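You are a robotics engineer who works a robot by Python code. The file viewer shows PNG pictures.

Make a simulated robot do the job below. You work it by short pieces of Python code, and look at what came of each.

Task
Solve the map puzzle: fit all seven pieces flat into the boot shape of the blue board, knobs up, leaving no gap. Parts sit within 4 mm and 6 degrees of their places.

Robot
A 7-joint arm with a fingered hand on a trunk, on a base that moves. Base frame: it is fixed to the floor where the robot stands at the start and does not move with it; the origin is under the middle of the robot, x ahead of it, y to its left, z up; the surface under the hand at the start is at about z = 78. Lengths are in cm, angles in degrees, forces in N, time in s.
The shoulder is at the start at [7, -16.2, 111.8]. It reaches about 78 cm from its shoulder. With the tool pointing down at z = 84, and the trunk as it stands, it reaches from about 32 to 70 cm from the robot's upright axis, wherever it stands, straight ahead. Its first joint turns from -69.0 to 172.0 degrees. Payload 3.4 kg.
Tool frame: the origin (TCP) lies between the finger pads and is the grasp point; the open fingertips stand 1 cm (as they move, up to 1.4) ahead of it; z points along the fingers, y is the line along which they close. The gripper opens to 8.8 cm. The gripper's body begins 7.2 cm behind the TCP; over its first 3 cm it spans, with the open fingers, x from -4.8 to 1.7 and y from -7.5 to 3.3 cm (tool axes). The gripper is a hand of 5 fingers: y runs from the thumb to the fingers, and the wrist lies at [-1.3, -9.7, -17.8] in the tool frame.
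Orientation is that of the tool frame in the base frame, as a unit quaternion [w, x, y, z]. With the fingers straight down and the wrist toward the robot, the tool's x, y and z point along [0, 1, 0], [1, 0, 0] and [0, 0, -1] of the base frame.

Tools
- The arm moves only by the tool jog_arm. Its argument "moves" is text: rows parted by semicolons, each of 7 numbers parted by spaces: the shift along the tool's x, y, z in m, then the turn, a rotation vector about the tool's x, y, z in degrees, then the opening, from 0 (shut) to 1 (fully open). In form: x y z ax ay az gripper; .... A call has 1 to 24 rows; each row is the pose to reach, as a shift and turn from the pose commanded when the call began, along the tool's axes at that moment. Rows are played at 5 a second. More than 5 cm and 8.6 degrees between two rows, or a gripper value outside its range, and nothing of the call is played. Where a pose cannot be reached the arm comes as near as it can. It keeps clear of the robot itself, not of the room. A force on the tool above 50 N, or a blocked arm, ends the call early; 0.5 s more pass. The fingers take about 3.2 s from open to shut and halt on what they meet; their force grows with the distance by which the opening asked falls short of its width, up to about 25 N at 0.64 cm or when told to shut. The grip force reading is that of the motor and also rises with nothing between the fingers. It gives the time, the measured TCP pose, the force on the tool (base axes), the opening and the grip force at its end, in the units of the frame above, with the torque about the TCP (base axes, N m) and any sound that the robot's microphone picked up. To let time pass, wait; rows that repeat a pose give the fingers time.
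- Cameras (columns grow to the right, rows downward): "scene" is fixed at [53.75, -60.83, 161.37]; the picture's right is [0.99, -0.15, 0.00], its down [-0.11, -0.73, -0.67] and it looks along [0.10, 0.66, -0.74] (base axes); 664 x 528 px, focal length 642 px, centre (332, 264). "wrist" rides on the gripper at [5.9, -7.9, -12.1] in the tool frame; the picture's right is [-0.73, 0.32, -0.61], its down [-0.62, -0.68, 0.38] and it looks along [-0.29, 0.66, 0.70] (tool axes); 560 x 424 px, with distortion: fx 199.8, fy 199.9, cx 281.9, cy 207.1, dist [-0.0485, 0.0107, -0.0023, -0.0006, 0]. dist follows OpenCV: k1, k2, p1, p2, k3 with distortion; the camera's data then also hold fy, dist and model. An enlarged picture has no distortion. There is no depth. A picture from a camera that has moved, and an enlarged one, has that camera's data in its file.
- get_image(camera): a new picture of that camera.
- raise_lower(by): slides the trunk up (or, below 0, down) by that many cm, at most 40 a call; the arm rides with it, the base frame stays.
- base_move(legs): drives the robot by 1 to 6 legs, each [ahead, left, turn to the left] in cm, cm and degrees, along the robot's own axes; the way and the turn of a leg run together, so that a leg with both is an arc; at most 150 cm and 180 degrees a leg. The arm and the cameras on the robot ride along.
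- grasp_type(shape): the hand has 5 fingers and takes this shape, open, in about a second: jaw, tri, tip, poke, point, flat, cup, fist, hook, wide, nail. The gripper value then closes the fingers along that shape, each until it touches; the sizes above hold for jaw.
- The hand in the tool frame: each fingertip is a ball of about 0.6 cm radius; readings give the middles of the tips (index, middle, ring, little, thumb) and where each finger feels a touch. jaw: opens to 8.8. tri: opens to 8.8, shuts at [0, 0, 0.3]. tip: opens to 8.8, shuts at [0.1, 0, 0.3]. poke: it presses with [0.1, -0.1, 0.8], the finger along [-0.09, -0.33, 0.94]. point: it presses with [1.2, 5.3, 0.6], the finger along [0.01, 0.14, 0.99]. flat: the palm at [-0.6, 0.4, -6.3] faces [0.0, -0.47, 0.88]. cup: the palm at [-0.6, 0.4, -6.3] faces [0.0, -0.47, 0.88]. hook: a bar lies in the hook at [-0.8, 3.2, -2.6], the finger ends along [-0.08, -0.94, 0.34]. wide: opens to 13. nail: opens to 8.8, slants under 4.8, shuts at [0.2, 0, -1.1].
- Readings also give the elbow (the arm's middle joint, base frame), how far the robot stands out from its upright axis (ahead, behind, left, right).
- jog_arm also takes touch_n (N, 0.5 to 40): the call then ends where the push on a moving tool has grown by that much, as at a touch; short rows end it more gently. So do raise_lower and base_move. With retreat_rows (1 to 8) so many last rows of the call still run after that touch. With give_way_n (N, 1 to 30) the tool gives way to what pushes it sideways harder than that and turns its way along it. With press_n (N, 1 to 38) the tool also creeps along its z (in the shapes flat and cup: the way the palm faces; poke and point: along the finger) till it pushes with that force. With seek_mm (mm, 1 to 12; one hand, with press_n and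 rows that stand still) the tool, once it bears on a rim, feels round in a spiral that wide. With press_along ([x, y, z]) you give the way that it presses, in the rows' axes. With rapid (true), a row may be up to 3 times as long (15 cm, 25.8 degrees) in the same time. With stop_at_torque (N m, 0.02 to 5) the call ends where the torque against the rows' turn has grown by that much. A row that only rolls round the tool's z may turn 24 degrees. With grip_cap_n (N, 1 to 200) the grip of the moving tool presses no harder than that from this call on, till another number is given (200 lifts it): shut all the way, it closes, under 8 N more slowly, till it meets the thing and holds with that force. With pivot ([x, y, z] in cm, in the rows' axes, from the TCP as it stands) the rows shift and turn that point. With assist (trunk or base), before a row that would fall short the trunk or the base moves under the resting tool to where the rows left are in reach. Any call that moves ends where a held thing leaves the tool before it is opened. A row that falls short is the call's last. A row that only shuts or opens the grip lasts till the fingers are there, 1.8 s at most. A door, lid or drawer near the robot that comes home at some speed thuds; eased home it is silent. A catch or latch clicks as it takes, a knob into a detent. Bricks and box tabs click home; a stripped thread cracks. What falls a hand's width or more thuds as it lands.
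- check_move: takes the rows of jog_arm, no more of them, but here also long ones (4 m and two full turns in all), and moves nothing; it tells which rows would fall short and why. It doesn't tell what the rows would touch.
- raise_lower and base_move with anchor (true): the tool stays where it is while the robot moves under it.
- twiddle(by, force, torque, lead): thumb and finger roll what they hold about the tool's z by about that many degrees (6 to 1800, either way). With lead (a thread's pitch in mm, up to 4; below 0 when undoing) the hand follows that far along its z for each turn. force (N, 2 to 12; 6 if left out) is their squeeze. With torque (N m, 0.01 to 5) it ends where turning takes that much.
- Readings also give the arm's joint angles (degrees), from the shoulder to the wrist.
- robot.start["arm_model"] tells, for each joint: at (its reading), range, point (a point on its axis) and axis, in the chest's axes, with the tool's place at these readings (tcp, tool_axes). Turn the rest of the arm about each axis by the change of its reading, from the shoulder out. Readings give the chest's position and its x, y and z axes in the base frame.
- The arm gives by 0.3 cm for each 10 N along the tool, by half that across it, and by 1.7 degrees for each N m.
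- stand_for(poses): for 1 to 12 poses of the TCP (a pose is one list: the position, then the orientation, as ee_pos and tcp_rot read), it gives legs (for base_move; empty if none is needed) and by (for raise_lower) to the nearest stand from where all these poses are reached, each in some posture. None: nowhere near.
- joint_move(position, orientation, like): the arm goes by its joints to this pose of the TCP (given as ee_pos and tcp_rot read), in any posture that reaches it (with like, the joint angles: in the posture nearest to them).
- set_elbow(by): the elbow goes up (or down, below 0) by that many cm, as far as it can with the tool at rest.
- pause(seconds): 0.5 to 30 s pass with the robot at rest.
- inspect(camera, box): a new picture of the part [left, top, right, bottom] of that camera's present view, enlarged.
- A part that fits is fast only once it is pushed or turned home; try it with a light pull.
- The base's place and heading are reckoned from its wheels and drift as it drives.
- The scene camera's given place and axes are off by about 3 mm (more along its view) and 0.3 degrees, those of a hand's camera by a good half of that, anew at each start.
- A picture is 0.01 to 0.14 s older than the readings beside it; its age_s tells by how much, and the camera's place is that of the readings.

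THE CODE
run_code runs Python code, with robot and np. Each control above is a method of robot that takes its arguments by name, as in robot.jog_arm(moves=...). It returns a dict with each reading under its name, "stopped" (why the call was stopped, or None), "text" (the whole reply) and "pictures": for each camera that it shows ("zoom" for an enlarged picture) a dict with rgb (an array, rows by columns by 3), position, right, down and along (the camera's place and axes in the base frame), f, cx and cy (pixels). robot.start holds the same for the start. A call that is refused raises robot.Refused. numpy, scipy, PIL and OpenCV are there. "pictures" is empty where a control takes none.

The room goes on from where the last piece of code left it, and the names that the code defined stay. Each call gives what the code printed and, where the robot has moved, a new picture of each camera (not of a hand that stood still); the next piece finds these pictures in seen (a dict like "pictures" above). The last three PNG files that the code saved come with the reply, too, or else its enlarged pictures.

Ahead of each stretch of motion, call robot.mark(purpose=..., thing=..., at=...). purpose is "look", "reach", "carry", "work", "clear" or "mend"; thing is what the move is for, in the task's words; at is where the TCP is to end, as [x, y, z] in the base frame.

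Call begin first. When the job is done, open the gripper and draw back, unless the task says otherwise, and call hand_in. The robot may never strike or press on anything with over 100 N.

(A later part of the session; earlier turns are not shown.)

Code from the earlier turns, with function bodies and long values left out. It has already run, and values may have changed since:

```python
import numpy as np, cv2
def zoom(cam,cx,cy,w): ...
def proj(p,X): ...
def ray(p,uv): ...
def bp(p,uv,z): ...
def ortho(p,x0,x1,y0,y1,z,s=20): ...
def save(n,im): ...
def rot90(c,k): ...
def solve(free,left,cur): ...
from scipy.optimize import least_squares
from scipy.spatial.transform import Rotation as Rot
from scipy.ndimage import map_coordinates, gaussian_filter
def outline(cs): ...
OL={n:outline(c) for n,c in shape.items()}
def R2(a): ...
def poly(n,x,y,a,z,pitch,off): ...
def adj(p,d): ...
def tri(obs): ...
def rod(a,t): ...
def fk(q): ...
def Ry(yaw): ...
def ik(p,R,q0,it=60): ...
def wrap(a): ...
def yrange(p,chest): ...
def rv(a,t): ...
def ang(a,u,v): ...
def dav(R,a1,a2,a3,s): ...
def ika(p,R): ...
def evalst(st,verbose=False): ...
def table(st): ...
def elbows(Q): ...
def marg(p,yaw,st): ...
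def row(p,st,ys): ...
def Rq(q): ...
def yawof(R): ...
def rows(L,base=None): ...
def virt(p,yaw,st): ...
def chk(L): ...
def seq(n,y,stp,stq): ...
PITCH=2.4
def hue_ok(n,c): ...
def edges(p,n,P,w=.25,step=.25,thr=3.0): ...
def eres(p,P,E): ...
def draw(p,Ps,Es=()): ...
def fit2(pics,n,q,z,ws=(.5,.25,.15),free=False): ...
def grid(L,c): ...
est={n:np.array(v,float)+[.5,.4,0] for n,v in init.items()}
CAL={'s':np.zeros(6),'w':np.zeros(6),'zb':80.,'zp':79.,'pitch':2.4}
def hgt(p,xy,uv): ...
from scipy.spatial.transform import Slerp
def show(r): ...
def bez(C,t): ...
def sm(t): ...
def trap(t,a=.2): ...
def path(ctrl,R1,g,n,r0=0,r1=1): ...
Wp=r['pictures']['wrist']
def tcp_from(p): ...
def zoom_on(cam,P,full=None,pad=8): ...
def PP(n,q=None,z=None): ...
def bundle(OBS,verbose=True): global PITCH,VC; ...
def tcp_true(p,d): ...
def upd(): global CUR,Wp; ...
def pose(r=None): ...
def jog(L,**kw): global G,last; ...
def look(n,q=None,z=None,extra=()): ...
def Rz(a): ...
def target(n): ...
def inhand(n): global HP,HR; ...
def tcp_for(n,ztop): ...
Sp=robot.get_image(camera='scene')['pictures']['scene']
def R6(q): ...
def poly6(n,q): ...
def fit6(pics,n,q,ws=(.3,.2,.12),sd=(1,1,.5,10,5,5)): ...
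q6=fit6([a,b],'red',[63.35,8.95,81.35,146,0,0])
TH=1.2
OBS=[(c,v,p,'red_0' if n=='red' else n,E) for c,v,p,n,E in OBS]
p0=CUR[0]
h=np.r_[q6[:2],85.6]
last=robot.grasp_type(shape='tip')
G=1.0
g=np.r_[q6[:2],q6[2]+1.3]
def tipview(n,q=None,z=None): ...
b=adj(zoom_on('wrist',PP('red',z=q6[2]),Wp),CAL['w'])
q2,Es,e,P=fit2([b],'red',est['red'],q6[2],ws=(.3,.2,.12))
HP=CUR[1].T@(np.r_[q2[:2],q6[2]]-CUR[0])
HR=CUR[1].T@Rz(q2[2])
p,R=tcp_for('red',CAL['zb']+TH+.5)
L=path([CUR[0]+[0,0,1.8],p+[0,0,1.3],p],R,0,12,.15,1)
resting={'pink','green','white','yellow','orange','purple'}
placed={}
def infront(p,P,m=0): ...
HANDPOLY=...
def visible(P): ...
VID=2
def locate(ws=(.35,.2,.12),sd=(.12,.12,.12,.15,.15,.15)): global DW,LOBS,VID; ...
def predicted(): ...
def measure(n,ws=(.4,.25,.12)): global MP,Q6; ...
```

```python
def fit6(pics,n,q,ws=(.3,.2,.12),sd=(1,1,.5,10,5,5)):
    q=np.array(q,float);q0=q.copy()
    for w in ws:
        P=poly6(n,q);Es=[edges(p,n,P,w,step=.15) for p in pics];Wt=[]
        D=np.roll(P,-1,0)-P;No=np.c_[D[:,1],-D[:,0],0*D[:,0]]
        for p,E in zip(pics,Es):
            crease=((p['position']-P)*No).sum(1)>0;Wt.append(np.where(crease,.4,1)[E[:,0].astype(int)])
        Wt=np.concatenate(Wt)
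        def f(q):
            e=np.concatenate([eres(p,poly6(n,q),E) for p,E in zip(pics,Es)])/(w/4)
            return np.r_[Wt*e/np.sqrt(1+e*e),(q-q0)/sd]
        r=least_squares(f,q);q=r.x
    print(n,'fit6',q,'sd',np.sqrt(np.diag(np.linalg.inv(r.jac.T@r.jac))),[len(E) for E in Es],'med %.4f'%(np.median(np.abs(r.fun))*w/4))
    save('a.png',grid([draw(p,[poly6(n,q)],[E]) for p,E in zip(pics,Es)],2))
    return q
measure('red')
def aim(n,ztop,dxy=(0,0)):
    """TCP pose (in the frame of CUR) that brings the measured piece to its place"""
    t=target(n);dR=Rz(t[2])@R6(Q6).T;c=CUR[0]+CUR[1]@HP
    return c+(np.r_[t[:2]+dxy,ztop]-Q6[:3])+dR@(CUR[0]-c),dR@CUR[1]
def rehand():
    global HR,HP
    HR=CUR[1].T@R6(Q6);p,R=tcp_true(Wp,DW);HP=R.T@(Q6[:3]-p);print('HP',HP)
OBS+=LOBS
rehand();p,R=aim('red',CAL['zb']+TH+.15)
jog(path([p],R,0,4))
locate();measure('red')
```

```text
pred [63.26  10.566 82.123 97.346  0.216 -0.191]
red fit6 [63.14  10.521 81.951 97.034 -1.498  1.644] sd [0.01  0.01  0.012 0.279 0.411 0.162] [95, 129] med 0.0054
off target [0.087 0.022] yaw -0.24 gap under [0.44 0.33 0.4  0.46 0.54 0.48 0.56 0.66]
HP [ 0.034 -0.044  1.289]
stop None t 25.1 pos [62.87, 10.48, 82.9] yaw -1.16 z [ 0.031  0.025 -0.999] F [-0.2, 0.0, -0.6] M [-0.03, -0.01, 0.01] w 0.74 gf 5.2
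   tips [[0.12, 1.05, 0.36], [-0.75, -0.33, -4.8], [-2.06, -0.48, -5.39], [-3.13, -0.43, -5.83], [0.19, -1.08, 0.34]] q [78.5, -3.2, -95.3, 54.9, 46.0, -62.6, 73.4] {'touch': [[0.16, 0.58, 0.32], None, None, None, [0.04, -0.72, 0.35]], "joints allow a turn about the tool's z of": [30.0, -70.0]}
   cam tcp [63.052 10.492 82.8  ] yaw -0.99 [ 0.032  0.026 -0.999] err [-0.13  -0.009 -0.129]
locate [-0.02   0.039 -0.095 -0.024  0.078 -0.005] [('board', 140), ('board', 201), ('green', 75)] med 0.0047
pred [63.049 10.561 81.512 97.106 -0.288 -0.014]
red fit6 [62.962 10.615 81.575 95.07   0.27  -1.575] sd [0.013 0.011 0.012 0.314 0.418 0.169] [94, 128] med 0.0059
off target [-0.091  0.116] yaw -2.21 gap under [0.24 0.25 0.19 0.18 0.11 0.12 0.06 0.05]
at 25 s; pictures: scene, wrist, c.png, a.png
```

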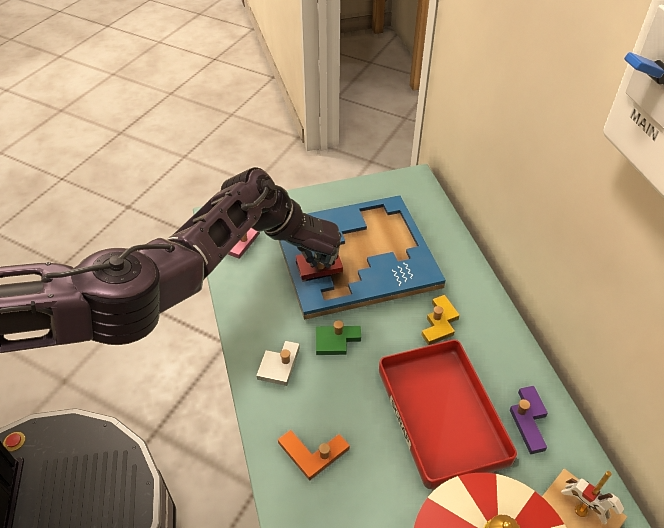

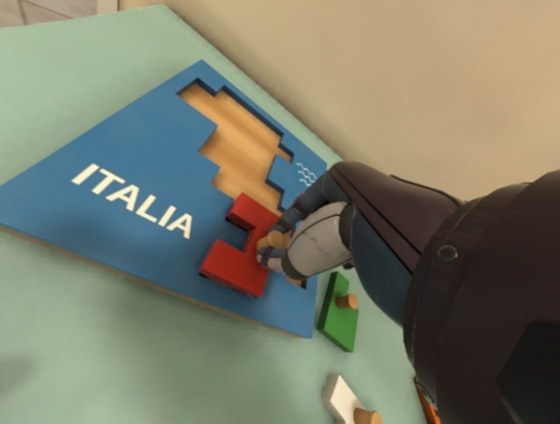

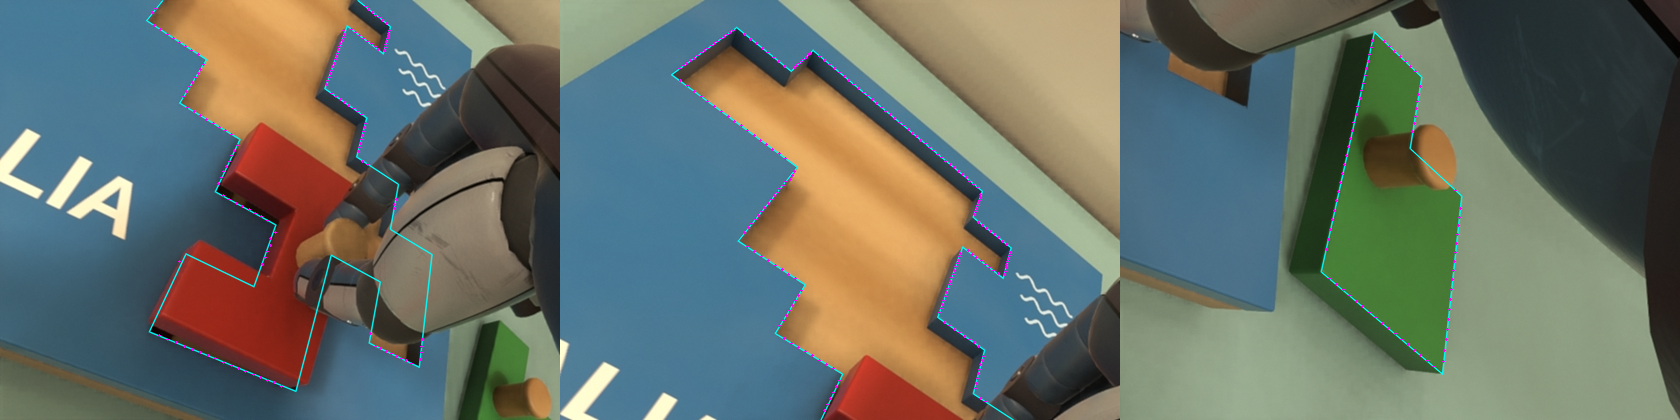

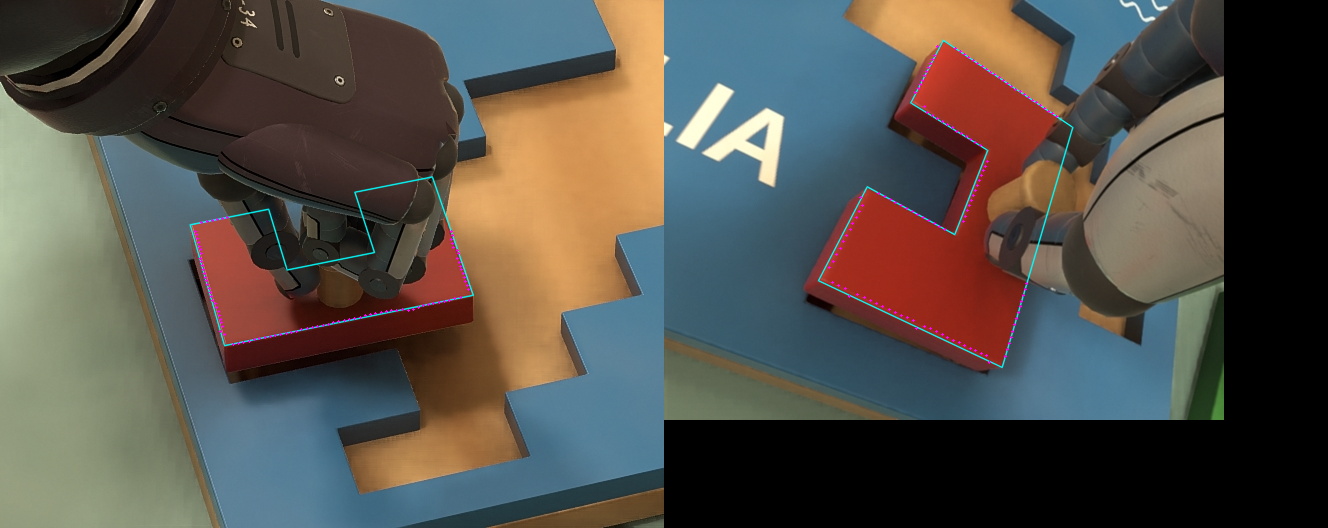

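```python
GEO=dict(e=.04,r=.08,th=1.2,dz=0.)
def axes6(n,q,g=None):
    g=g or GEO;A=poly(n,0,0,0,g['dz']-g['r'],PITCH,-g['e']-g['r']);B=A-[0,0,g['th']-2*g['r']];R=R6(q)
    return A@R.T+q[:3],B@R.T+q[:3]
def sil(p,n,q,w,step=.15):
    im=gaussian_filter(p['rgb'].astype(float),(.8,.8,0));Hh,Ww=im.shape[:2];out=[];A,B=axes6(n,q);up=R6(q)[:,2];m=len(A)
    for i in range(m):
        d=A[(i+1)%m]-A[i];L=np.linalg.norm(d);d/=L;no=np.cross(d,up);low=(p['position']-A[i])@no>0;a=B[i] if low else A[i]
        for s in np.arange(.2,L-.19,step):
            X=a+d*s;v=X-p['position']
            if v@p['along']<2: continue
            c=np.cross(v,d);c/=np.linalg.norm(c);c*=np.sign(c@no);X=X+c*GEO['r']
            u=proj(p,X);tg=proj(p,X+d*.05)-u;tg/=np.linalg.norm(tg);nn=np.array([tg[1],-tg[0]]);k=(proj(p,X+c*.1)-u)@nn/.1
            if k<0:nn=-nn;k=-k
            wp=max(2.5,w*k);ss=np.arange(-wp-3,wp+3.01,.5)
            pts=u+ss[:,None,None]*nn+np.array([-1.5,0,1.5])[None,:,None]*tg-.5
            if pts.min()<1 or pts[...,0].max()>Ww-2 or pts[...,1].max()>Hh-2:continue
            C=np.stack([map_coordinates(im[...,c],[pts[...,1],pts[...,0]],order=1).mean(1) for c in range(3)],1)
            Ch=C/(C.sum(1,keepdims=True)+15);Gc=np.r_[0,0,0,np.linalg.norm(Ch[6:]-Ch[:-6],axis=1),0,0,0];Gc[:6]=0;Gc[-6:]=0
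            j=Gc.argmax()
            if Gc[j]<.035 or j in(6,len(Gc)-7):continue
            ci,co=C[j-6],C[j+6]
            if not hue_ok(n,ci) or hue_ok(n,co):continue
            al=(C[j-6:j+7]-ci)@(co-ci)/((co-ci)@(co-ci));jj=np.argmax(al>.5)
            t=ss[j-6+jj-1]+.5*(.5-al[jj-1])/(al[jj]-al[jj-1])
            out.append([i,low,*(u+t*nn)])
    return np.array(out,float).reshape(-1,4)
def sres(p,n,q,E,g=None):
    g=g or GEO;A,B=axes6(n,q,g);i=E[:,0].astype(int);d=A[(i+1)%len(A)]-A[i];a=np.where(E[:,1:2]>0,B[i],A[i])
    c=np.cross(ray(p,E[:,2:]),d);c/=np.linalg.norm(c,axis=1)[:,None];c*=np.sign((c*np.cross(d,R6(q)[:,2])).sum(1))[:,None]
    return ((p['position']-a)*c).sum(1)-g['r']
def fitS(pics,n,q,ws=(.35,.2,.1),sd=(1,1,.5,10,5,5),sv=True):
    q=np.array(q,float);q0=q.copy()
    for w in ws:
        Es=[sil(p,n,q,w) for p in pics]
        def f(q):
            e=np.concatenate([sres(p,n,q,E) for p,E in zip(pics,Es)])/(w/4)
            return np.r_[e/np.sqrt(1+e*e),(q-q0)/sd]
        r=least_squares(f,q);q=r.x
    print(n,'fitS',q,'sd',np.sqrt(np.diag(np.linalg.inv(r.jac.T@r.jac))),[len(E) for E in Es],'med %.4f'%(np.median(np.abs(r.fun))*w/4))
    if sv: save('a.png',grid([draw(p,[poly6(n,q)],[E]) for p,E in zip(pics,Es)],2))
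    return q
bundle(OBS)
D=[]
for c,v,p,n,E in OBS:
    if n=='board':continue
    m=n.split('_')[0];a_=adj(p,CAL['s'] if c=='s' else VC[v]);q=np.r_[est[n][:2],CAL['zp'],est[n][2],0,0];D.append((a_,m,q,sil(a_,m,q,.2),c,v))
def f(x): return np.concatenate([sres(a_,m,q,E,dict(e=x[0],r=x[1],th=x[2],dz=x[3])) for a_,m,q,E,c,v in D])
r=least_squares(f,[.04,.08,1.2,0],loss='cauchy',f_scale=.015);print(r.x,np.median(np.abs(r.fun)))
g=dict(zip(['e','r','th','dz'],r.x))
for a_,m,q,E,c,v in D:
    e=sres(a_,m,q,E,g);print(m,c,v,[(int(i),int(E[E[:,0]==i,1][0]),round(float(np.median(e[E[:,0]==i])),3)) for i in np.unique(E[:,0])])
save('b.png',grid([draw(a_,[],[E]) for a_,m,q,E,c,v in D if (c=='w' and v>0) or m=='red'][:6],3))
GEO=g
fitS(MP,'red',predicted())
```

```text
{'s': array([ 0.14 , -0.141,  0.456,  0.172,  0.051,  0.05 ]), 'w': array([ 0.142,  0.136,  0.064,  0.01 , -0.106,  0.135]), 'zb': np.float64(80.24684912245391), 'zp': np.float64(79.14188042752082), 'pitch': np.float64(2.399859344406845)} med 0.004025802890118379
{'board': array([60.265,  4.094,  7.284]), 'green': array([64.071, -1.364, -7.446]), 'orange': array([ 58.943, -21.407,  30.993]), 'pink': array([ 50.592,  21.278, -34.989]), 'purple': array([ 87.701, -19.098,   4.266]), 'red_0': array([48.633, 10.474, 12.049]), 'white': array([ 55.324,  -5.478, -22.376]), 'yellow': array([80.159, -0.908, 15.853])}
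[[-0.004  0.047 -0.095  0.019 -0.044  0.053]
 [ 0.026 -0.069  0.046  0.119 -0.085 -0.023]
 [ 0.061 -0.035  0.067 -0.088  0.003  0.001]
 [-0.033  0.104 -0.009 -0.044  0.073  0.035]]
[0.057 0.039 1.152 0.021] 0.005598229030857674
pink s 0 [(0, 1, 0.017), (1, 1, 0.008), (2, 0, -0.011), (3, 0, 0.003), (4, 0, -0.017), (5, 0, 0.003)]
red s 0 [(0, 1, 0.01), (1, 0, -0.014), (2, 0, -0.008), (3, 0, -0.009), (4, 1, 0.004), (5, 0, -0.01), (6, 0, -0.008), (7, 1, -0.066)]
green s 0 [(0, 1, 0.002), (1, 0, -0.002), (2, 1, -0.003), (3, 0, -0.002), (4, 0, 0.004), (5, 0, 0.043)]
white s 0 []
yellow s 0 [(1, 0, 0.003), (2, 1, 0.004), (3, 0, 0.001), (4, 0, -0.003), (5, 1, -0.004), (6, 0, -0.004), (7, 1, -0.002), (8, 0, -0.004)]
orange s 0 [(1, 0, -0.001), (2, 0, 0.001), (3, 0, -0.002), (4, 0, 0.002)]
purple s 0 [(1, 0, -0.002), (3, 0, 0.001), (4, 0, -0.003), (6, 0, -0.005)]
pink w 0 [(0, 1, 0.014), (1, 0, 0.002), (2, 0, 0.001), (3, 1, 0.004), (4, 0, -0.004), (5, 0, 0.011)]
red w 0 [(0, 0, 0.02), (1, 0, -0.015), (2, 1, -0.007), (3, 0, -0.003), (4, 1, -0.018), (5, 0, -0.012), (6, 0, 0.002)]
green w 0 [(0, 0, 0.002), (1, 0, -0.004), (2, 0, 0.003), (3, 0, -0.007), (4, 1, -0.093), (5, 1, 0.007)]
white w 0 [(1, 0, 0.007)]
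yellow w 0 [(0, 0, 0.006), (1, 0, 0.001), (2, 0, 0.002), (3, 0, 0.001), (4, 1, -0.018), (5, 1, -0.008), (6, 1, -0.004), (7, 1, -0.006), (8, 1, -0.004), (9, 1, -0.006)]
red w 1 [(0, 0, -0.001), (1, 0, -0.008), (2, 1, -0.01), (3, 0, 0.001), (4, 0, 0.001), (5, 0, -0.005), (6, 1, 0.001), (7, 1, -0.024)]
pink w 1 [(0, 1, -0.021), (1, 0, 0.006), (2, 0, -0.003), (4, 0, 0.005), (5, 1, 0.009)]
yellow w 1 [(0, 0, -0.004), (1, 0, 0.007), (2, 0, -0.007), (3, 0, 0.009), (5, 1, -0.01), (6, 1, 0.026), (7, 1, -0.008), (8, 1, 0.025), (9, 1, -0.016)]
pink w 2 [(0, 1, 0.012), (1, 1, 0.003), (2, 0, 0.007), (3, 0, 0.013), (4, 0, 0.001), (5, 0, 0.013)]
yellow w 2 [(0, 0, 0.004), (1, 0, 0.001), (2, 0, -0.097), (3, 0, 0.002), (4, 1, -0.006), (5, 1, -0.004), (6, 1, -0.007), (7, 1, -0.001), (8, 1, -0.005), (9, 1, -0.004)]
green w 3 [(0, 0, -0.005), (1, 0, -0.01), (2, 0, -0.004), (3, 0, -0.006), (4, 1, -0.004), (5, 1, 0.021)]
red fitS [62.977 10.603 81.533 95.455  1.417 -1.507] sd [0.006 0.005 0.006 0.139 0.259 0.13 ] [77, 99] med 0.0056
at 25 s; pictures: b.png, a.png
```

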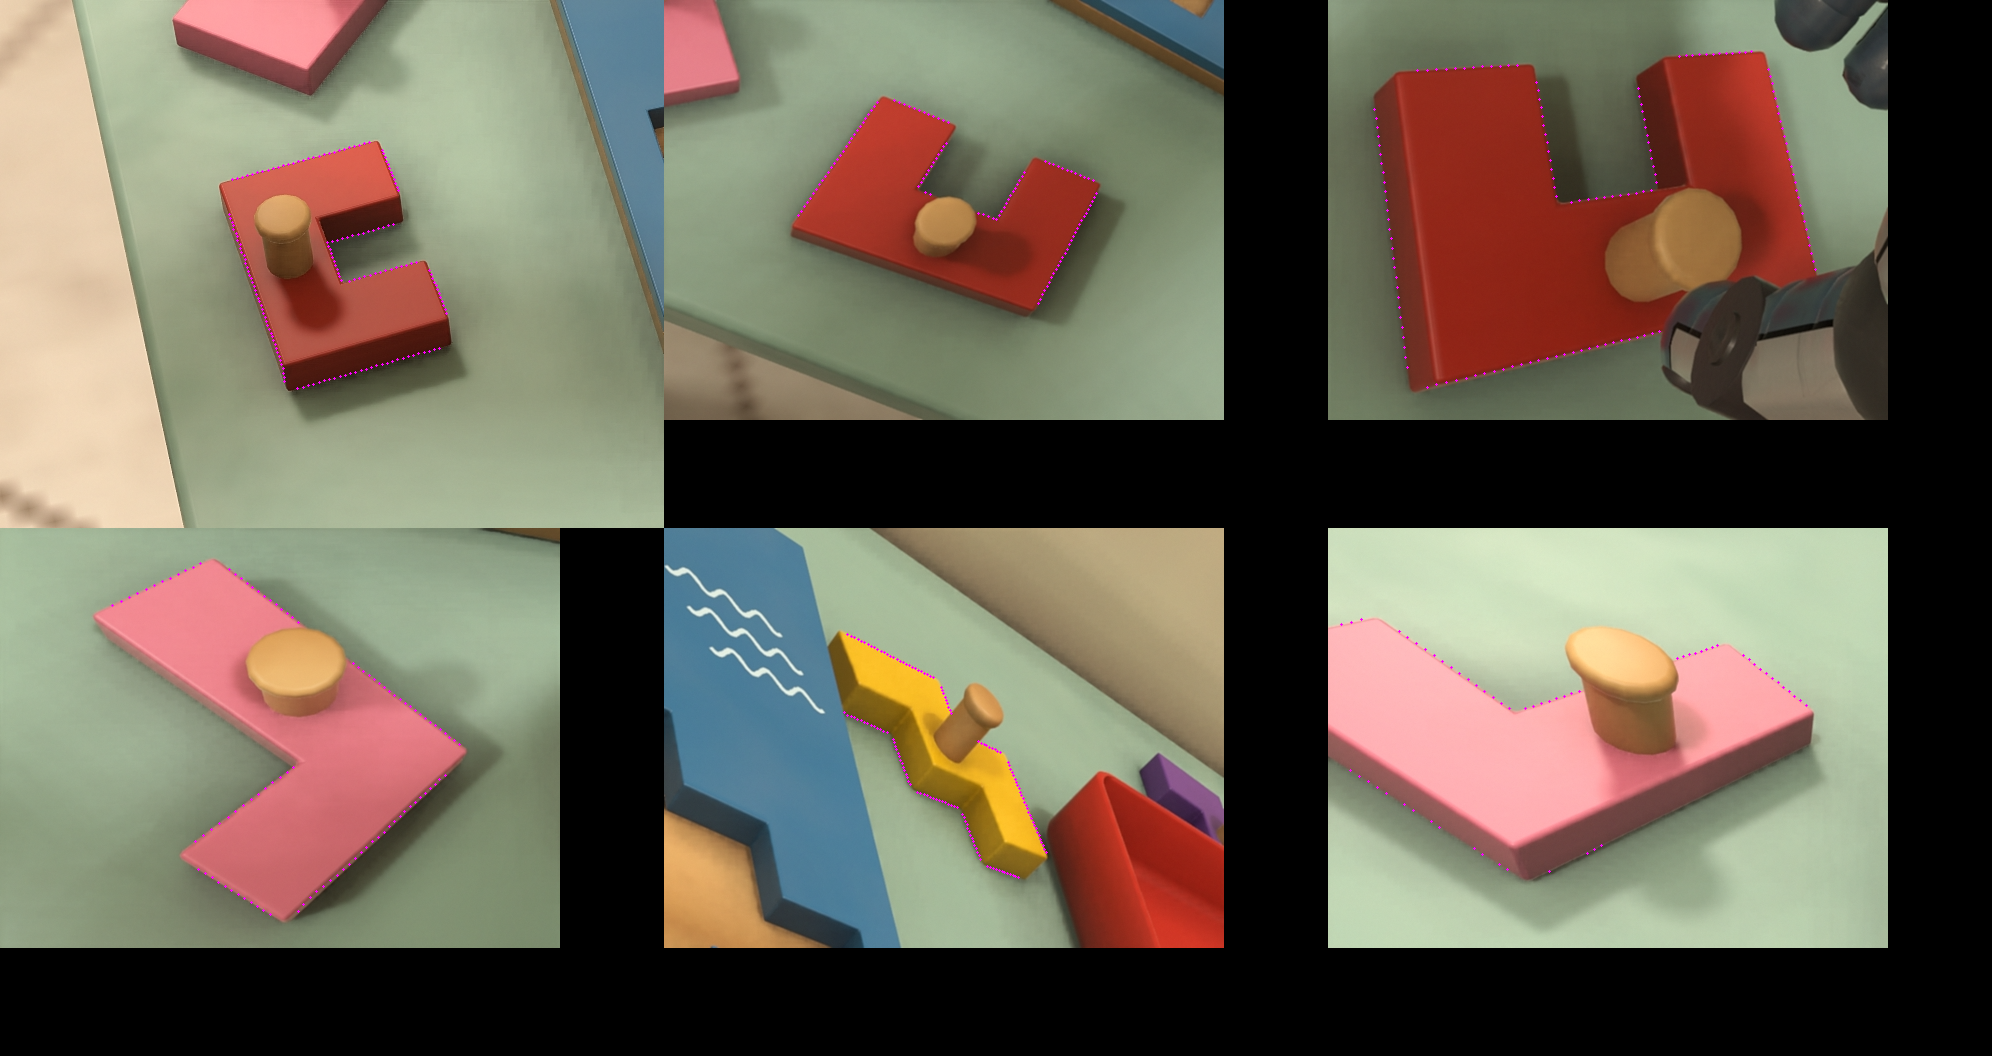

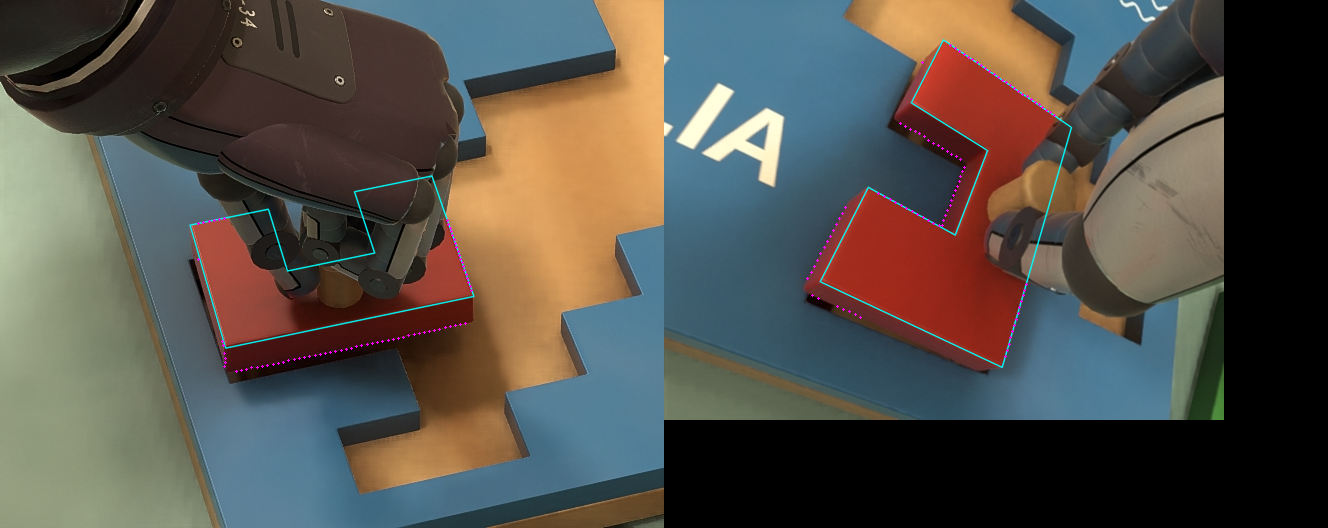

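```python
HG={'board':(205,20,.25,1),'pink':(352,14,.25,.68),'red':(4,12,.55,1),'green':(112,25,.4,1),'white':(35,25,0,.33),'yellow':(42,9,.7,1),'orange':(22,8,.68,1),'purple':(295,30,.25,1)}
HW={'pink':(355,22,.2,.75),'red':(4,16,.35,1),'green':(112,35,.36,1),'white':(38,22,0,.42),'yellow':(43,12,.55,1),'orange':(22,10,.55,1),'purple':(295,45,.15,1)}
def gate(H,c,vm=20):
    h,s,v=cv2.cvtColor(np.float32([[np.clip(c,0,255)]]),cv2.COLOR_RGB2HSV)[0,0];return abs(wrap(h-H[0]))<H[1] and H[2]<=s<=H[3] and v>vm
def sil(p,n,q,w,step=.15):
    im=gaussian_filter(p['rgb'].astype(float),(.8,.8,0));Hh,Ww=im.shape[:2];out=[];A,B=axes6(n,q);up=R6(q)[:,2];m=len(A)
    for i in range(m):
        d=A[(i+1)%m]-A[i];L=np.linalg.norm(d);d/=L;no=np.cross(d,up);low=(p['position']-A[i])@no>0;a=B[i] if low else A[i]
        for s in np.arange(.2,L-.19,step):
            X=a+d*s;v=X-p['position']
            if v@p['along']<2: continue
            c=np.cross(v,d);c/=np.linalg.norm(c);c*=np.sign(c@no);X=X+c*GEO['r']
            u=proj(p,X);tg=proj(p,X+d*.05)-u;tg/=np.linalg.norm(tg);nn=np.array([tg[1],-tg[0]]);k=(proj(p,X+c*.1)-u)@nn/.1
            if k<0:nn=-nn;k=-k
            wp=max(2.5,w*k);ss=np.arange(-wp-3,wp+3.01,.5)
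            pts=u+ss[:,None,None]*nn+np.array([-1.5,0,1.5])[None,:,None]*tg-.5
            if pts.min()<1 or pts[...,0].max()>Ww-2 or pts[...,1].max()>Hh-2:continue
            C=np.stack([map_coordinates(im[...,c],[pts[...,1],pts[...,0]],order=1).mean(1) for c in range(3)],1)
            Ch=C/(C.sum(1,keepdims=True)+15);Gc=np.r_[0,0,0,np.linalg.norm(Ch[6:]-Ch[:-6],axis=1),0,0,0];Gc[:6]=0;Gc[-6:]=0
            j=Gc.argmax()
            if Gc[j]<(.018 if n=='white' else .04) or j in(6,len(Gc)-7):continue
            ci,co=C[j-6],C[j+6]
            if not gate(HW[n],ci) or gate(HG[n],co):continue
            al=(C[j-6:j+7]-ci)@(co-ci)/((co-ci)@(co-ci));jj=np.argmax(al>.5)
            t=ss[j-6+jj-1]+.5*(.5-al[jj-1])/(al[jj]-al[jj-1])
            out.append([i,low,*(u+t*nn)])
    return np.array(out,float).reshape(-1,4)
def measure(n,ws=(.35,.2,.1),sd=(1,1,.3,5,2,2)):
    global Q6,MP
    q=predicted();P=poly6(n,q);print('pred',q);P=np.vstack([P,P-[0,0,1.2]])
    MP=[adj(zoom_on('scene',P,Sp),CAL['s']),adj(zoom_on('wrist',P,Wp,pad=10),DW)]
    Q6=fitS(MP,n,q,ws,sd);t=target(n);print('off target',Q6[:2]-t[:2],'yaw %.2f'%wrap(Q6[3]-t[2]),'gap under',(poly6(n,Q6)[:,2]-TH-CAL['zb']).round(2))
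locate();measure('red');OBS+=LOBS
rehand();p,R=aim('red',CAL['zb']+TH+.08)
jog(path([p],R,0,4))
locate();measure('red')
```

```text
locate [-0.009  0.007 -0.09   0.006  0.056 -0.012] [('board', 141), ('board', 201), ('green', 75)] med 0.0043
pred [63.049 10.561 81.512 97.106 -0.288 -0.014]
red fitS [62.994 10.605 81.554 95.463  1.358 -1.561] sd [0.006 0.005 0.007 0.137 0.263 0.126] [74, 119] med 0.0074
off target [-0.081  0.103] yaw -1.82 gap under [ 0.19  0.29  0.22  0.17  0.09  0.14  0.08 -0.02]
HP [ 0.061 -0.039  1.31 ]
stop None t 26.2 pos [63.16, 10.34, 82.93] yaw 0.89 z [ 0.007  0.001 -1.   ] F [0.4, -0.1, -0.1] M [-0.02, -0.02, 0.0] w 0.74 gf 5.0
   tips [[0.12, 1.05, 0.36], [-0.75, -0.33, -4.8], [-2.06, -0.48, -5.39], [-3.13, -0.43, -5.83], [0.19, -1.08, 0.34]] q [78.7, -4.0, -94.9, 52.2, 48.5, -61.9, 68.3] {'touch': [[0.05, 0.59, 0.29], None, None, None, [0.14, -0.7, 0.29]], "joints allow a turn about the tool's z of": [30.0, -60.0]}
   cam tcp [63.242 10.363 82.865] yaw 1.20 [ 0.008  0.004 -1.   ] err [ 0.071 -0.058  0.09 ]
locate [-0.062 -0.017 -0.032 -0.073  0.051  0.101] [('board', 152), ('board', 202), ('green', 75)] med 0.0042
pred [63.212 10.429 81.554 97.628  0.072 -0.222]
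red fitS [63.166 10.466 81.55  97.406  0.252 -0.269] sd [0.007 0.007 0.013 0.232 0.482 0.128] [68, 100] med 0.0052
off target [ 0.091 -0.036] yaw 0.12 gap under [0.12 0.14 0.12 0.11 0.1  0.11 0.1  0.08]
at 26 s; pictures: scene, wrist, c.png, a.png
```

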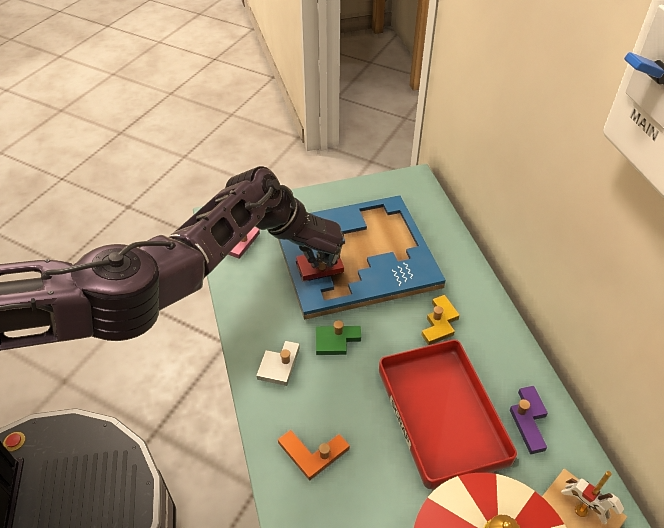

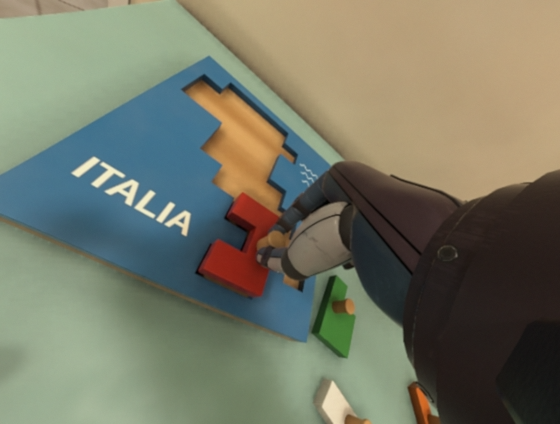

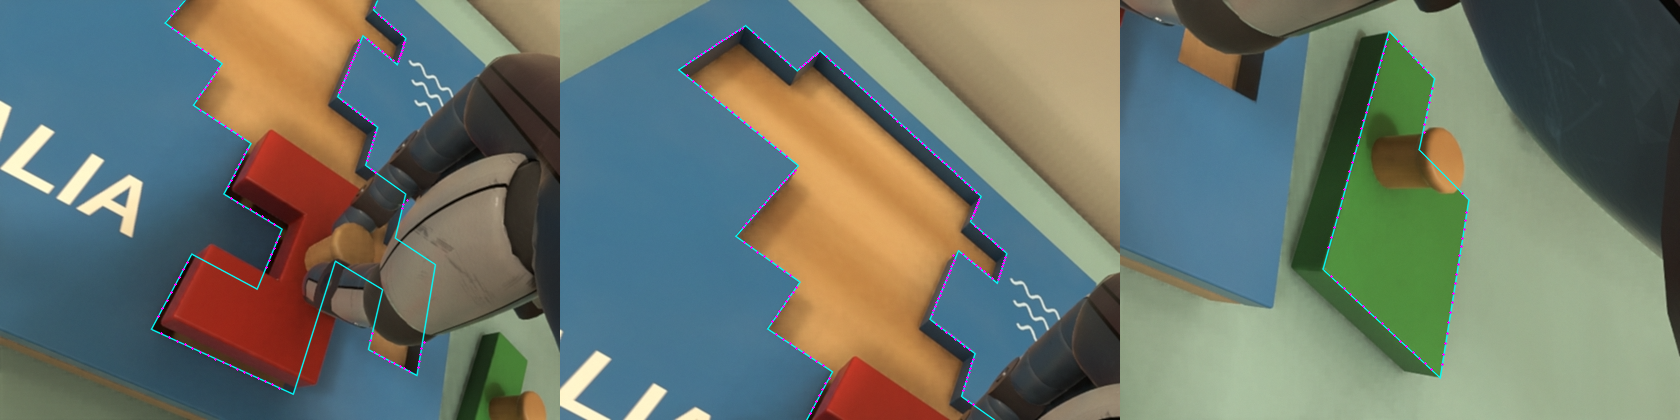

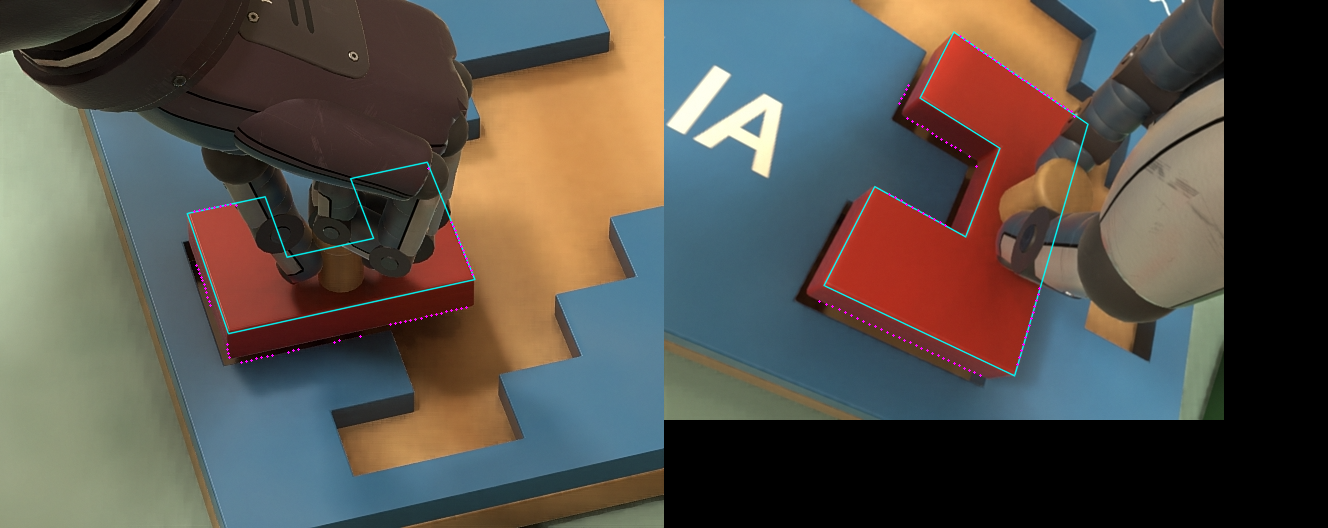

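```python
ZIN=CAL['zb']-.85+TH
rehand();t=target('red');off=Q6[:2]-t[:2]
p0,R=CUR;c=-off*.7
L=[(p0+np.r_[c,-d],R,0) for d in(.03,.12,.25,.45,.7,.88,.97)]
jog(L,touch_n=2.5)
locate();measure('red')
```

```text
HP [ 0.052 -0.043  1.306]
stop stopped in row 6: the force on the tool changed by as much as was asked; the commanded pose now lies on the row's line, as far along as the tool got t 27.9 pos [63.1, 10.29, 82.53] yaw 0.89 z [ 0.007  0.001 -1.   ] F [0.0, 0.1, -0.3] M [-0.01, 0.01, 0.01] w 0.72 gf 5.6
   tips [[-0.02, 0.97, 0.36], [-0.75, -0.33, -4.8], [-2.06, -0.48, -5.39], [-3.13, -0.43, -5.83], [0.19, -1.08, 0.34]] q [78.3, -4.1, -94.9, 52.1, 48.0, -61.7, 68.5] {'touch': [[0.13, 0.58, 0.42], None, None, None, [-0.04, -0.7, 0.25]], "joints allow a turn about the tool's z of": [30.0, -60.0], 'stopped in row 6': "the force on the tool changed by as much as was asked; the commanded pose now lies on the row's line, as far along as the tool got"}
   cam tcp [63.095 10.374 82.472] yaw 1.12 [ 0.007  0.006 -1.   ] err [-0.083 -0.014  0.577]
locate [-0.042 -0.053 -0.027 -0.014  0.103 -0.003] [('board', 153), ('board', 202), ('green', 75)] med 0.0058
pred [63.06  10.432 81.166 97.324  0.357 -0.181]
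red fitS [63.017 10.493 81.251 98.06   3.12   1.177] sd [0.006 0.006 0.007 0.13  0.458 0.223] [86, 135] med 0.0139
off target [-0.058 -0.009] yaw 0.78 gap under [-0.31 -0.04 -0.01 -0.15 -0.12  0.02  0.05 -0.22]
at 28 s; pictures: scene, wrist, c.png, a.png
```

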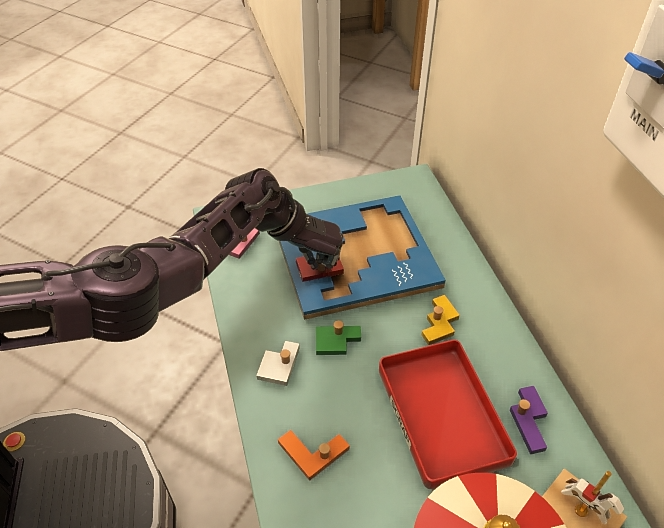

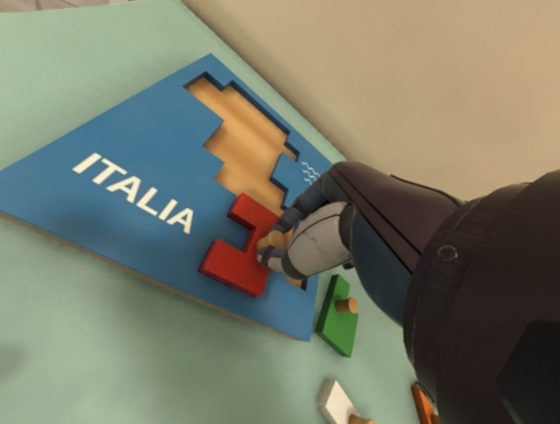

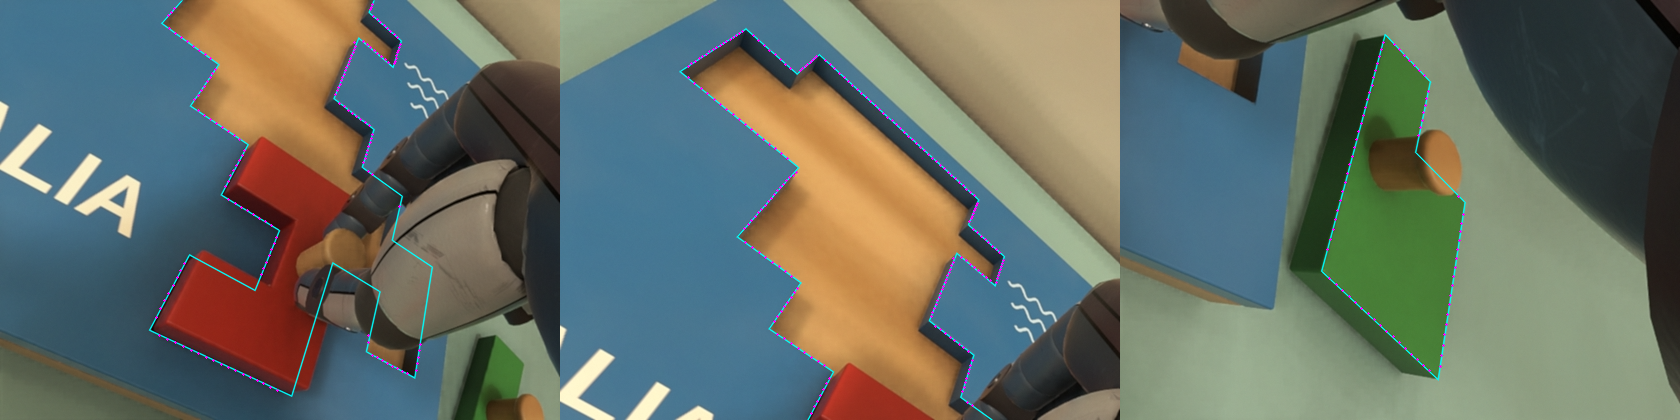

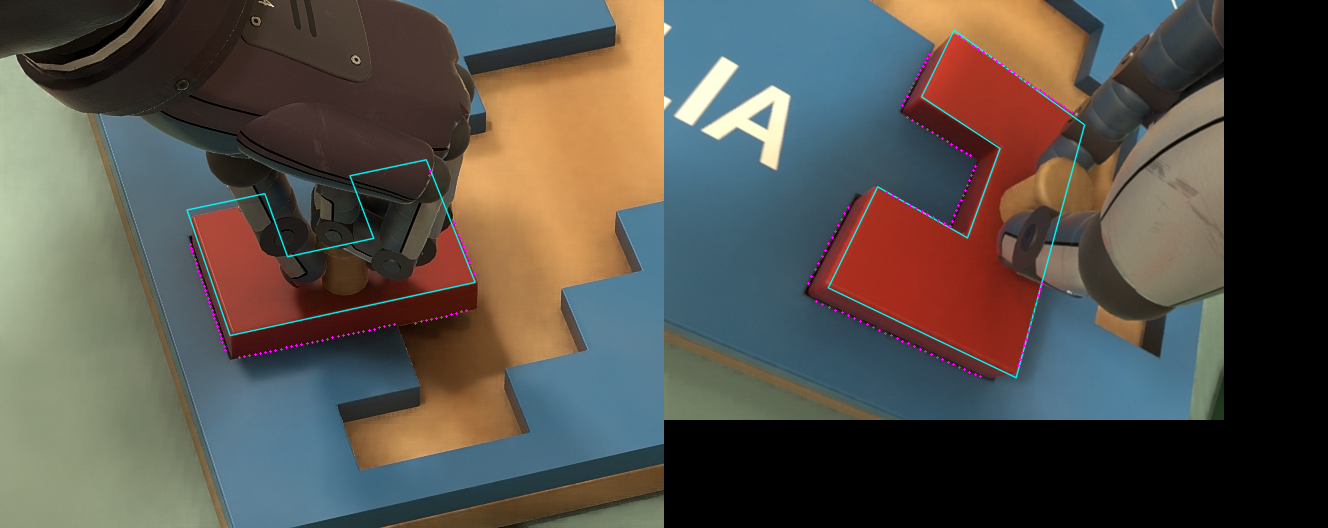

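```python
p0,R=CUR;d0=predicted()[2]-ZIN;print(d0)
L=[(p0+np.r_[0,0,-d],R,0) for d in np.array([.2,.5,.8,1])*(d0+.05)]
jog(L,touch_n=3)
def measure_in(n,q=None):
    global Q6,MP
    q=predicted() if q is None else q;P=poly6(n,q);print('pred',q)
    MP=[adj(zoom_on('scene',P,Sp),CAL['s']),adj(zoom_on('wrist',P,Wp,pad=14),DW)]
    Q6=fit6(MP,n,q,(.25,.12),(1,1,.3,3,1,1));t=target(n);print('off target',Q6[:2]-t[:2],'yaw %.2f'%wrap(Q6[3]-t[2]),'top above board',(poly6(n,Q6)[:,2]-CAL['zb']).round(2))
locate();measure_in('red')
```

```text
0.5693193038350728
stop None t 29.1 pos [63.0, 10.34, 82.04] yaw 0.89 z [ 0.007  0.001 -1.   ] F [-0.5, 0.1, 0.3] M [0.03, -0.02, -0.02] w 0.71 gf 5.1
   tips [[-0.02, 0.97, 0.36], [-0.75, -0.33, -4.8], [-2.06, -0.48, -5.39], [-3.13, -0.43, -5.83], [-0.01, -1.08, 0.34]] q [77.6, -4.4, -94.9, 51.2, 47.7, -61.0, 68.3] {'touch': [[0.2, 0.57, 0.4], None, None, None, [-0.05, -0.64, 0.26]], "joints allow a turn about the tool's z of": [30.0, -60.0]}
   cam tcp [63.228 10.305 81.913] yaw 1.14 [ 0.007  0.005 -1.   ] err [ 0.133 -0.069  0.061]
locate [-0.065 -0.031 -0.08  -0.02   0.106  0.023] [('board', 151), ('board', 201), ('green', 75)] med 0.0053
pred [63.192 10.363 80.607 97.35   0.346 -0.182]
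red fit6 [63.124 10.461 80.676 97.09   0.707  1.524] sd [0.009 0.011 0.012 0.279 0.395 0.156] [93, 130] med 0.0049
off target [ 0.049 -0.041] yaw -0.19 top above board [0.32 0.4  0.45 0.42 0.48 0.52 0.57 0.5 ]
at 29 s; pictures: scene, wrist, c.png, a.png
```

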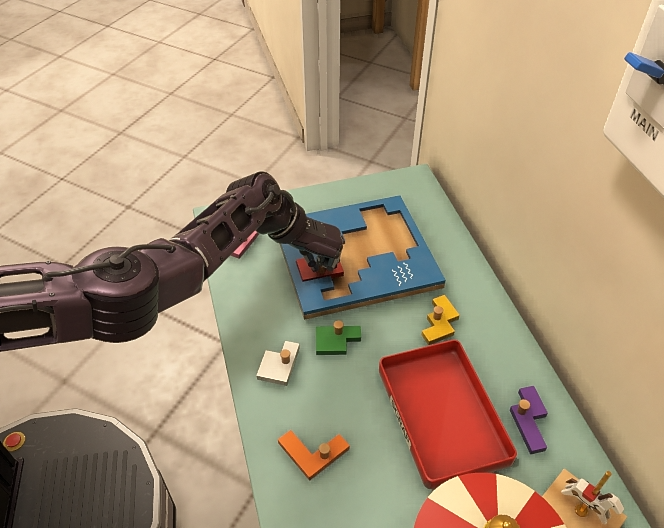

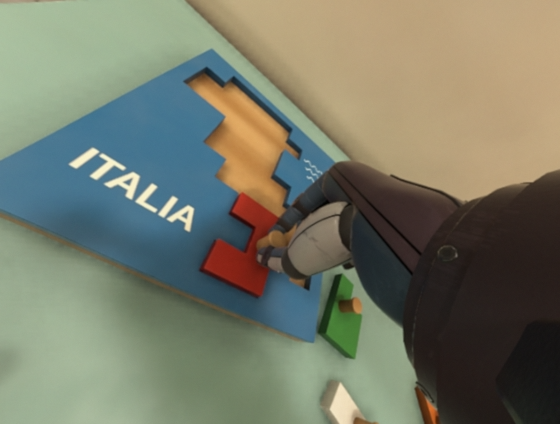

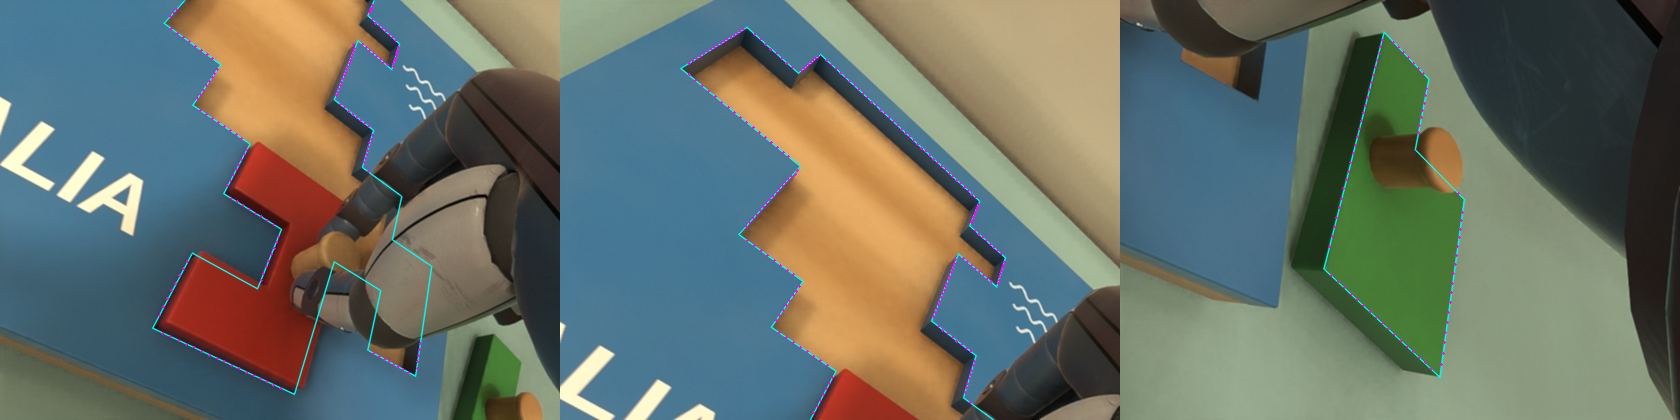

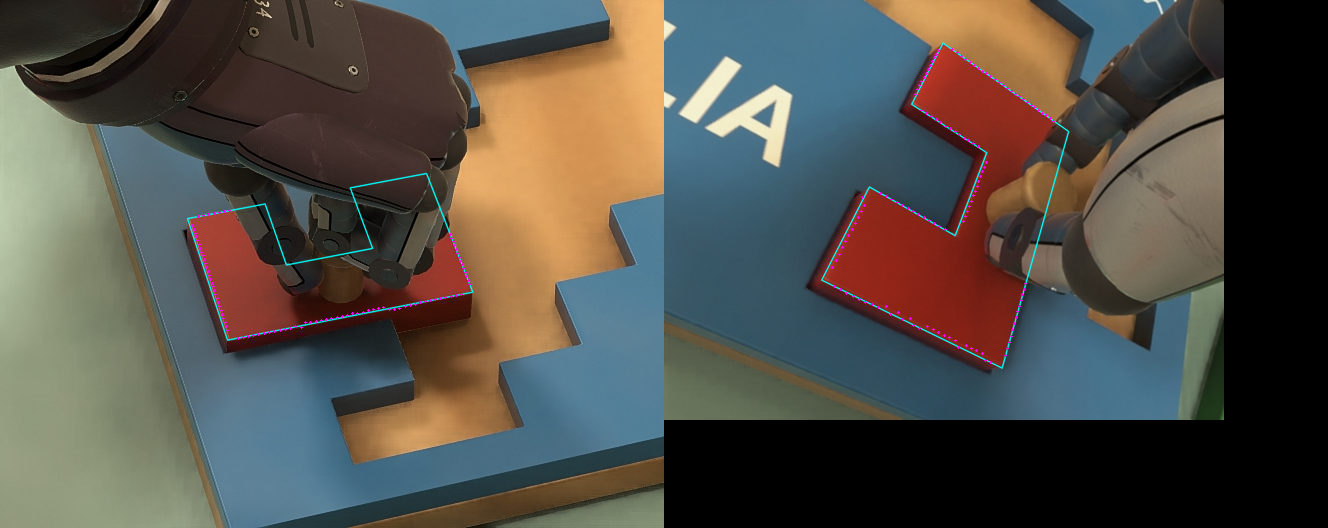

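```python
def arc(p1,R1,g1,n,zt,p0=None,R0=None,g0=None,a=.14,b=.84,via=None,up=.3,dn=.62,dyaw=None):
    """rise to zt, cross over, come straight down on p1"""
    p0=CUR[0] if p0 is None else p0;R0=CUR[1] if R0 is None else R0;g0=G if g0 is None else g0
    S=Slerp([0,1],Rot.from_matrix([R0,R1]));L=[]
    for i in range(1,n+1):
        t=i/n;u=trap((t-a)/(b-a),.3);ur=trap((t-a)/(b-a),.15)
        xy=bez([p0[:2]]+([via] if via is not None else [])+[p1[:2]],u)
        z=p0[2]+(zt-p0[2])*sm(t/up)+(p1[2]-zt)*sm((t-dn)/(1-dn))
        L.append((np.r_[xy,z],S(ur).as_matrix(),g0+(g1-g0)*u))
    return L
def plist(L): print(np.array([np.r_[l[0],yawof(l[1]),l[2]] for l in L]).round(2))
def okay(L):
    c=robot.check_move(moves=rows(L))['text'];print(c.split('\n')[0]);return c.startswith('every')
KN=np.array([.05,-.04,1.28])
def grasp_pose(n,yaw):
    R=Ry(yaw);return np.r_[est[n][:2],CAL['zp']]-R@KN,R
def release(n,g=.29):
    robot.mark(purpose='clear',thing=n+' piece',at=[float(CUR[0][0]),float(CUR[0][1]),float(CUR[0][2]+3)])
    jog([(CUR[0],CUR[1],g)]);placed[n]=target(n)
def pregrasp(n):
    global KT
    q=np.r_[est[n][:2],CAL['zp'],est[n][2],0,0];P=poly6(n,q)
    b=adj(zoom_on('wrist',np.vstack([P,P-[0,0,1.2]]),Wp,pad=10),DW)
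    q2=fitS([b],n,q,sd=(1,1,.001,5,.01,.01));p,R=tcp_true(Wp,DW);KT=R.T@(q2[:3]-p);print('moved',q2-q,'knob in tool',KT)
    return R.T@R6(q2)
g,R=grasp_pose('pink',-11)
L=arc(g,R,.31,16,85.5,g0=.29,a=.2,b=.8);plist(L)
if okay(L):
    release('red')
    robot.mark(purpose='reach',thing='pink piece',at=g.tolist())
    jog(arc(g,R,.31,16,85.5,a=.2,b=.8))
    resting.discard('pink');locate();HR=pregrasp('pink');tipview('pink')
```

```text
[[ 63.23  10.31  82.32   1.14   0.29]
 [ 63.23  10.31  83.26   1.14   0.29]
 [ 63.23  10.31  84.37   1.14   0.29]
 [ 63.02  10.49  85.23   0.81   0.29]
 [ 62.17  11.22  85.5   -0.46   0.29]
 [ 60.67  12.52  85.5   -1.95   0.29]
 [ 58.8   14.14  85.5   -3.44   0.3 ]
 [ 56.92  15.76  85.5   -4.93   0.3 ]
 [ 55.05  17.39  85.5   -6.42   0.3 ]
 [ 53.17  19.01  85.5   -7.9    0.31]
 [ 51.68  20.31  85.08  -9.39   0.31]
 [ 50.83  21.04  84.12 -10.67   0.31]
 [ 50.62  21.22  82.91 -11.     0.31]
 [ 50.62  21.22  81.71 -11.     0.31]
 [ 50.62  21.22  80.79 -11.     0.31]
 [ 50.62  21.22  80.42 -11.     0.31]]
every row is in reach
stop None t 30.6 pos [63.0, 10.33, 82.05] yaw 0.89 z [ 0.007  0.001 -1.   ] F [0.0, 0.8, 0.1] M [0.01, 0.02, 0.0] w 2.49 gf 0.1
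   tips [[-0.01, 1.94, 0.39], [-0.62, -0.29, -3.98], [-2.13, -0.58, -4.7], [-3.12, -0.67, -5.18], [0.07, -2.03, 0.28]] q [77.7, -4.3, -94.9, 51.3, 47.7, -61.1, 68.4] {'mean force': [-0.11, 0.14, -0.15], "joints allow a turn about the tool's z of": [30.0, -60.0]}
   cam tcp [63.222 10.302 81.917] yaw 1.14 [ 0.007  0.005 -1.   ] err [-0.006 -0.004  0.005]
stop None t 34.1 pos [50.55, 21.29, 80.4] yaw -11.20 z [-0.005 -0.004 -1.   ] F [0.0, 0.3, 0.1] M [0.02, 0.03, 0.0] w 2.53 gf 0.1
   tips [[-0.01, 1.94, 0.39], [-0.79, -0.3, -3.93], [-2.13, -0.58, -4.7], [-3.12, -0.67, -5.18], [0.07, -2.03, 0.28]] q [76.4, -21.1, -103.2, 57.4, 46.1, -80.5, 99.7] {"joints allow a turn about the tool's z of": [0.0, -110.0]}
   cam tcp [50.644 21.389 80.281] yaw -10.98 [-0.001 -0.003 -1.   ] err [ 0.023  0.168 -0.14 ]
locate [ 0.018  0.043 -0.15  -0.059 -0.135  0.032] [('board', 108), ('board', 190)] med 0.0033
pink fitS [ 50.547  21.286  79.142 -34.99    0.      0.   ] sd [0.005 0.005 0.001 0.1   0.01  0.01 ] [105] med 0.0034
moved [-0.045  0.008  0.    -0.001  0.     0.   ] knob in tool [-0.141  0.075  1.212]
at 34 s; pictures: scene, wrist, c.png, a.png, b.png
```

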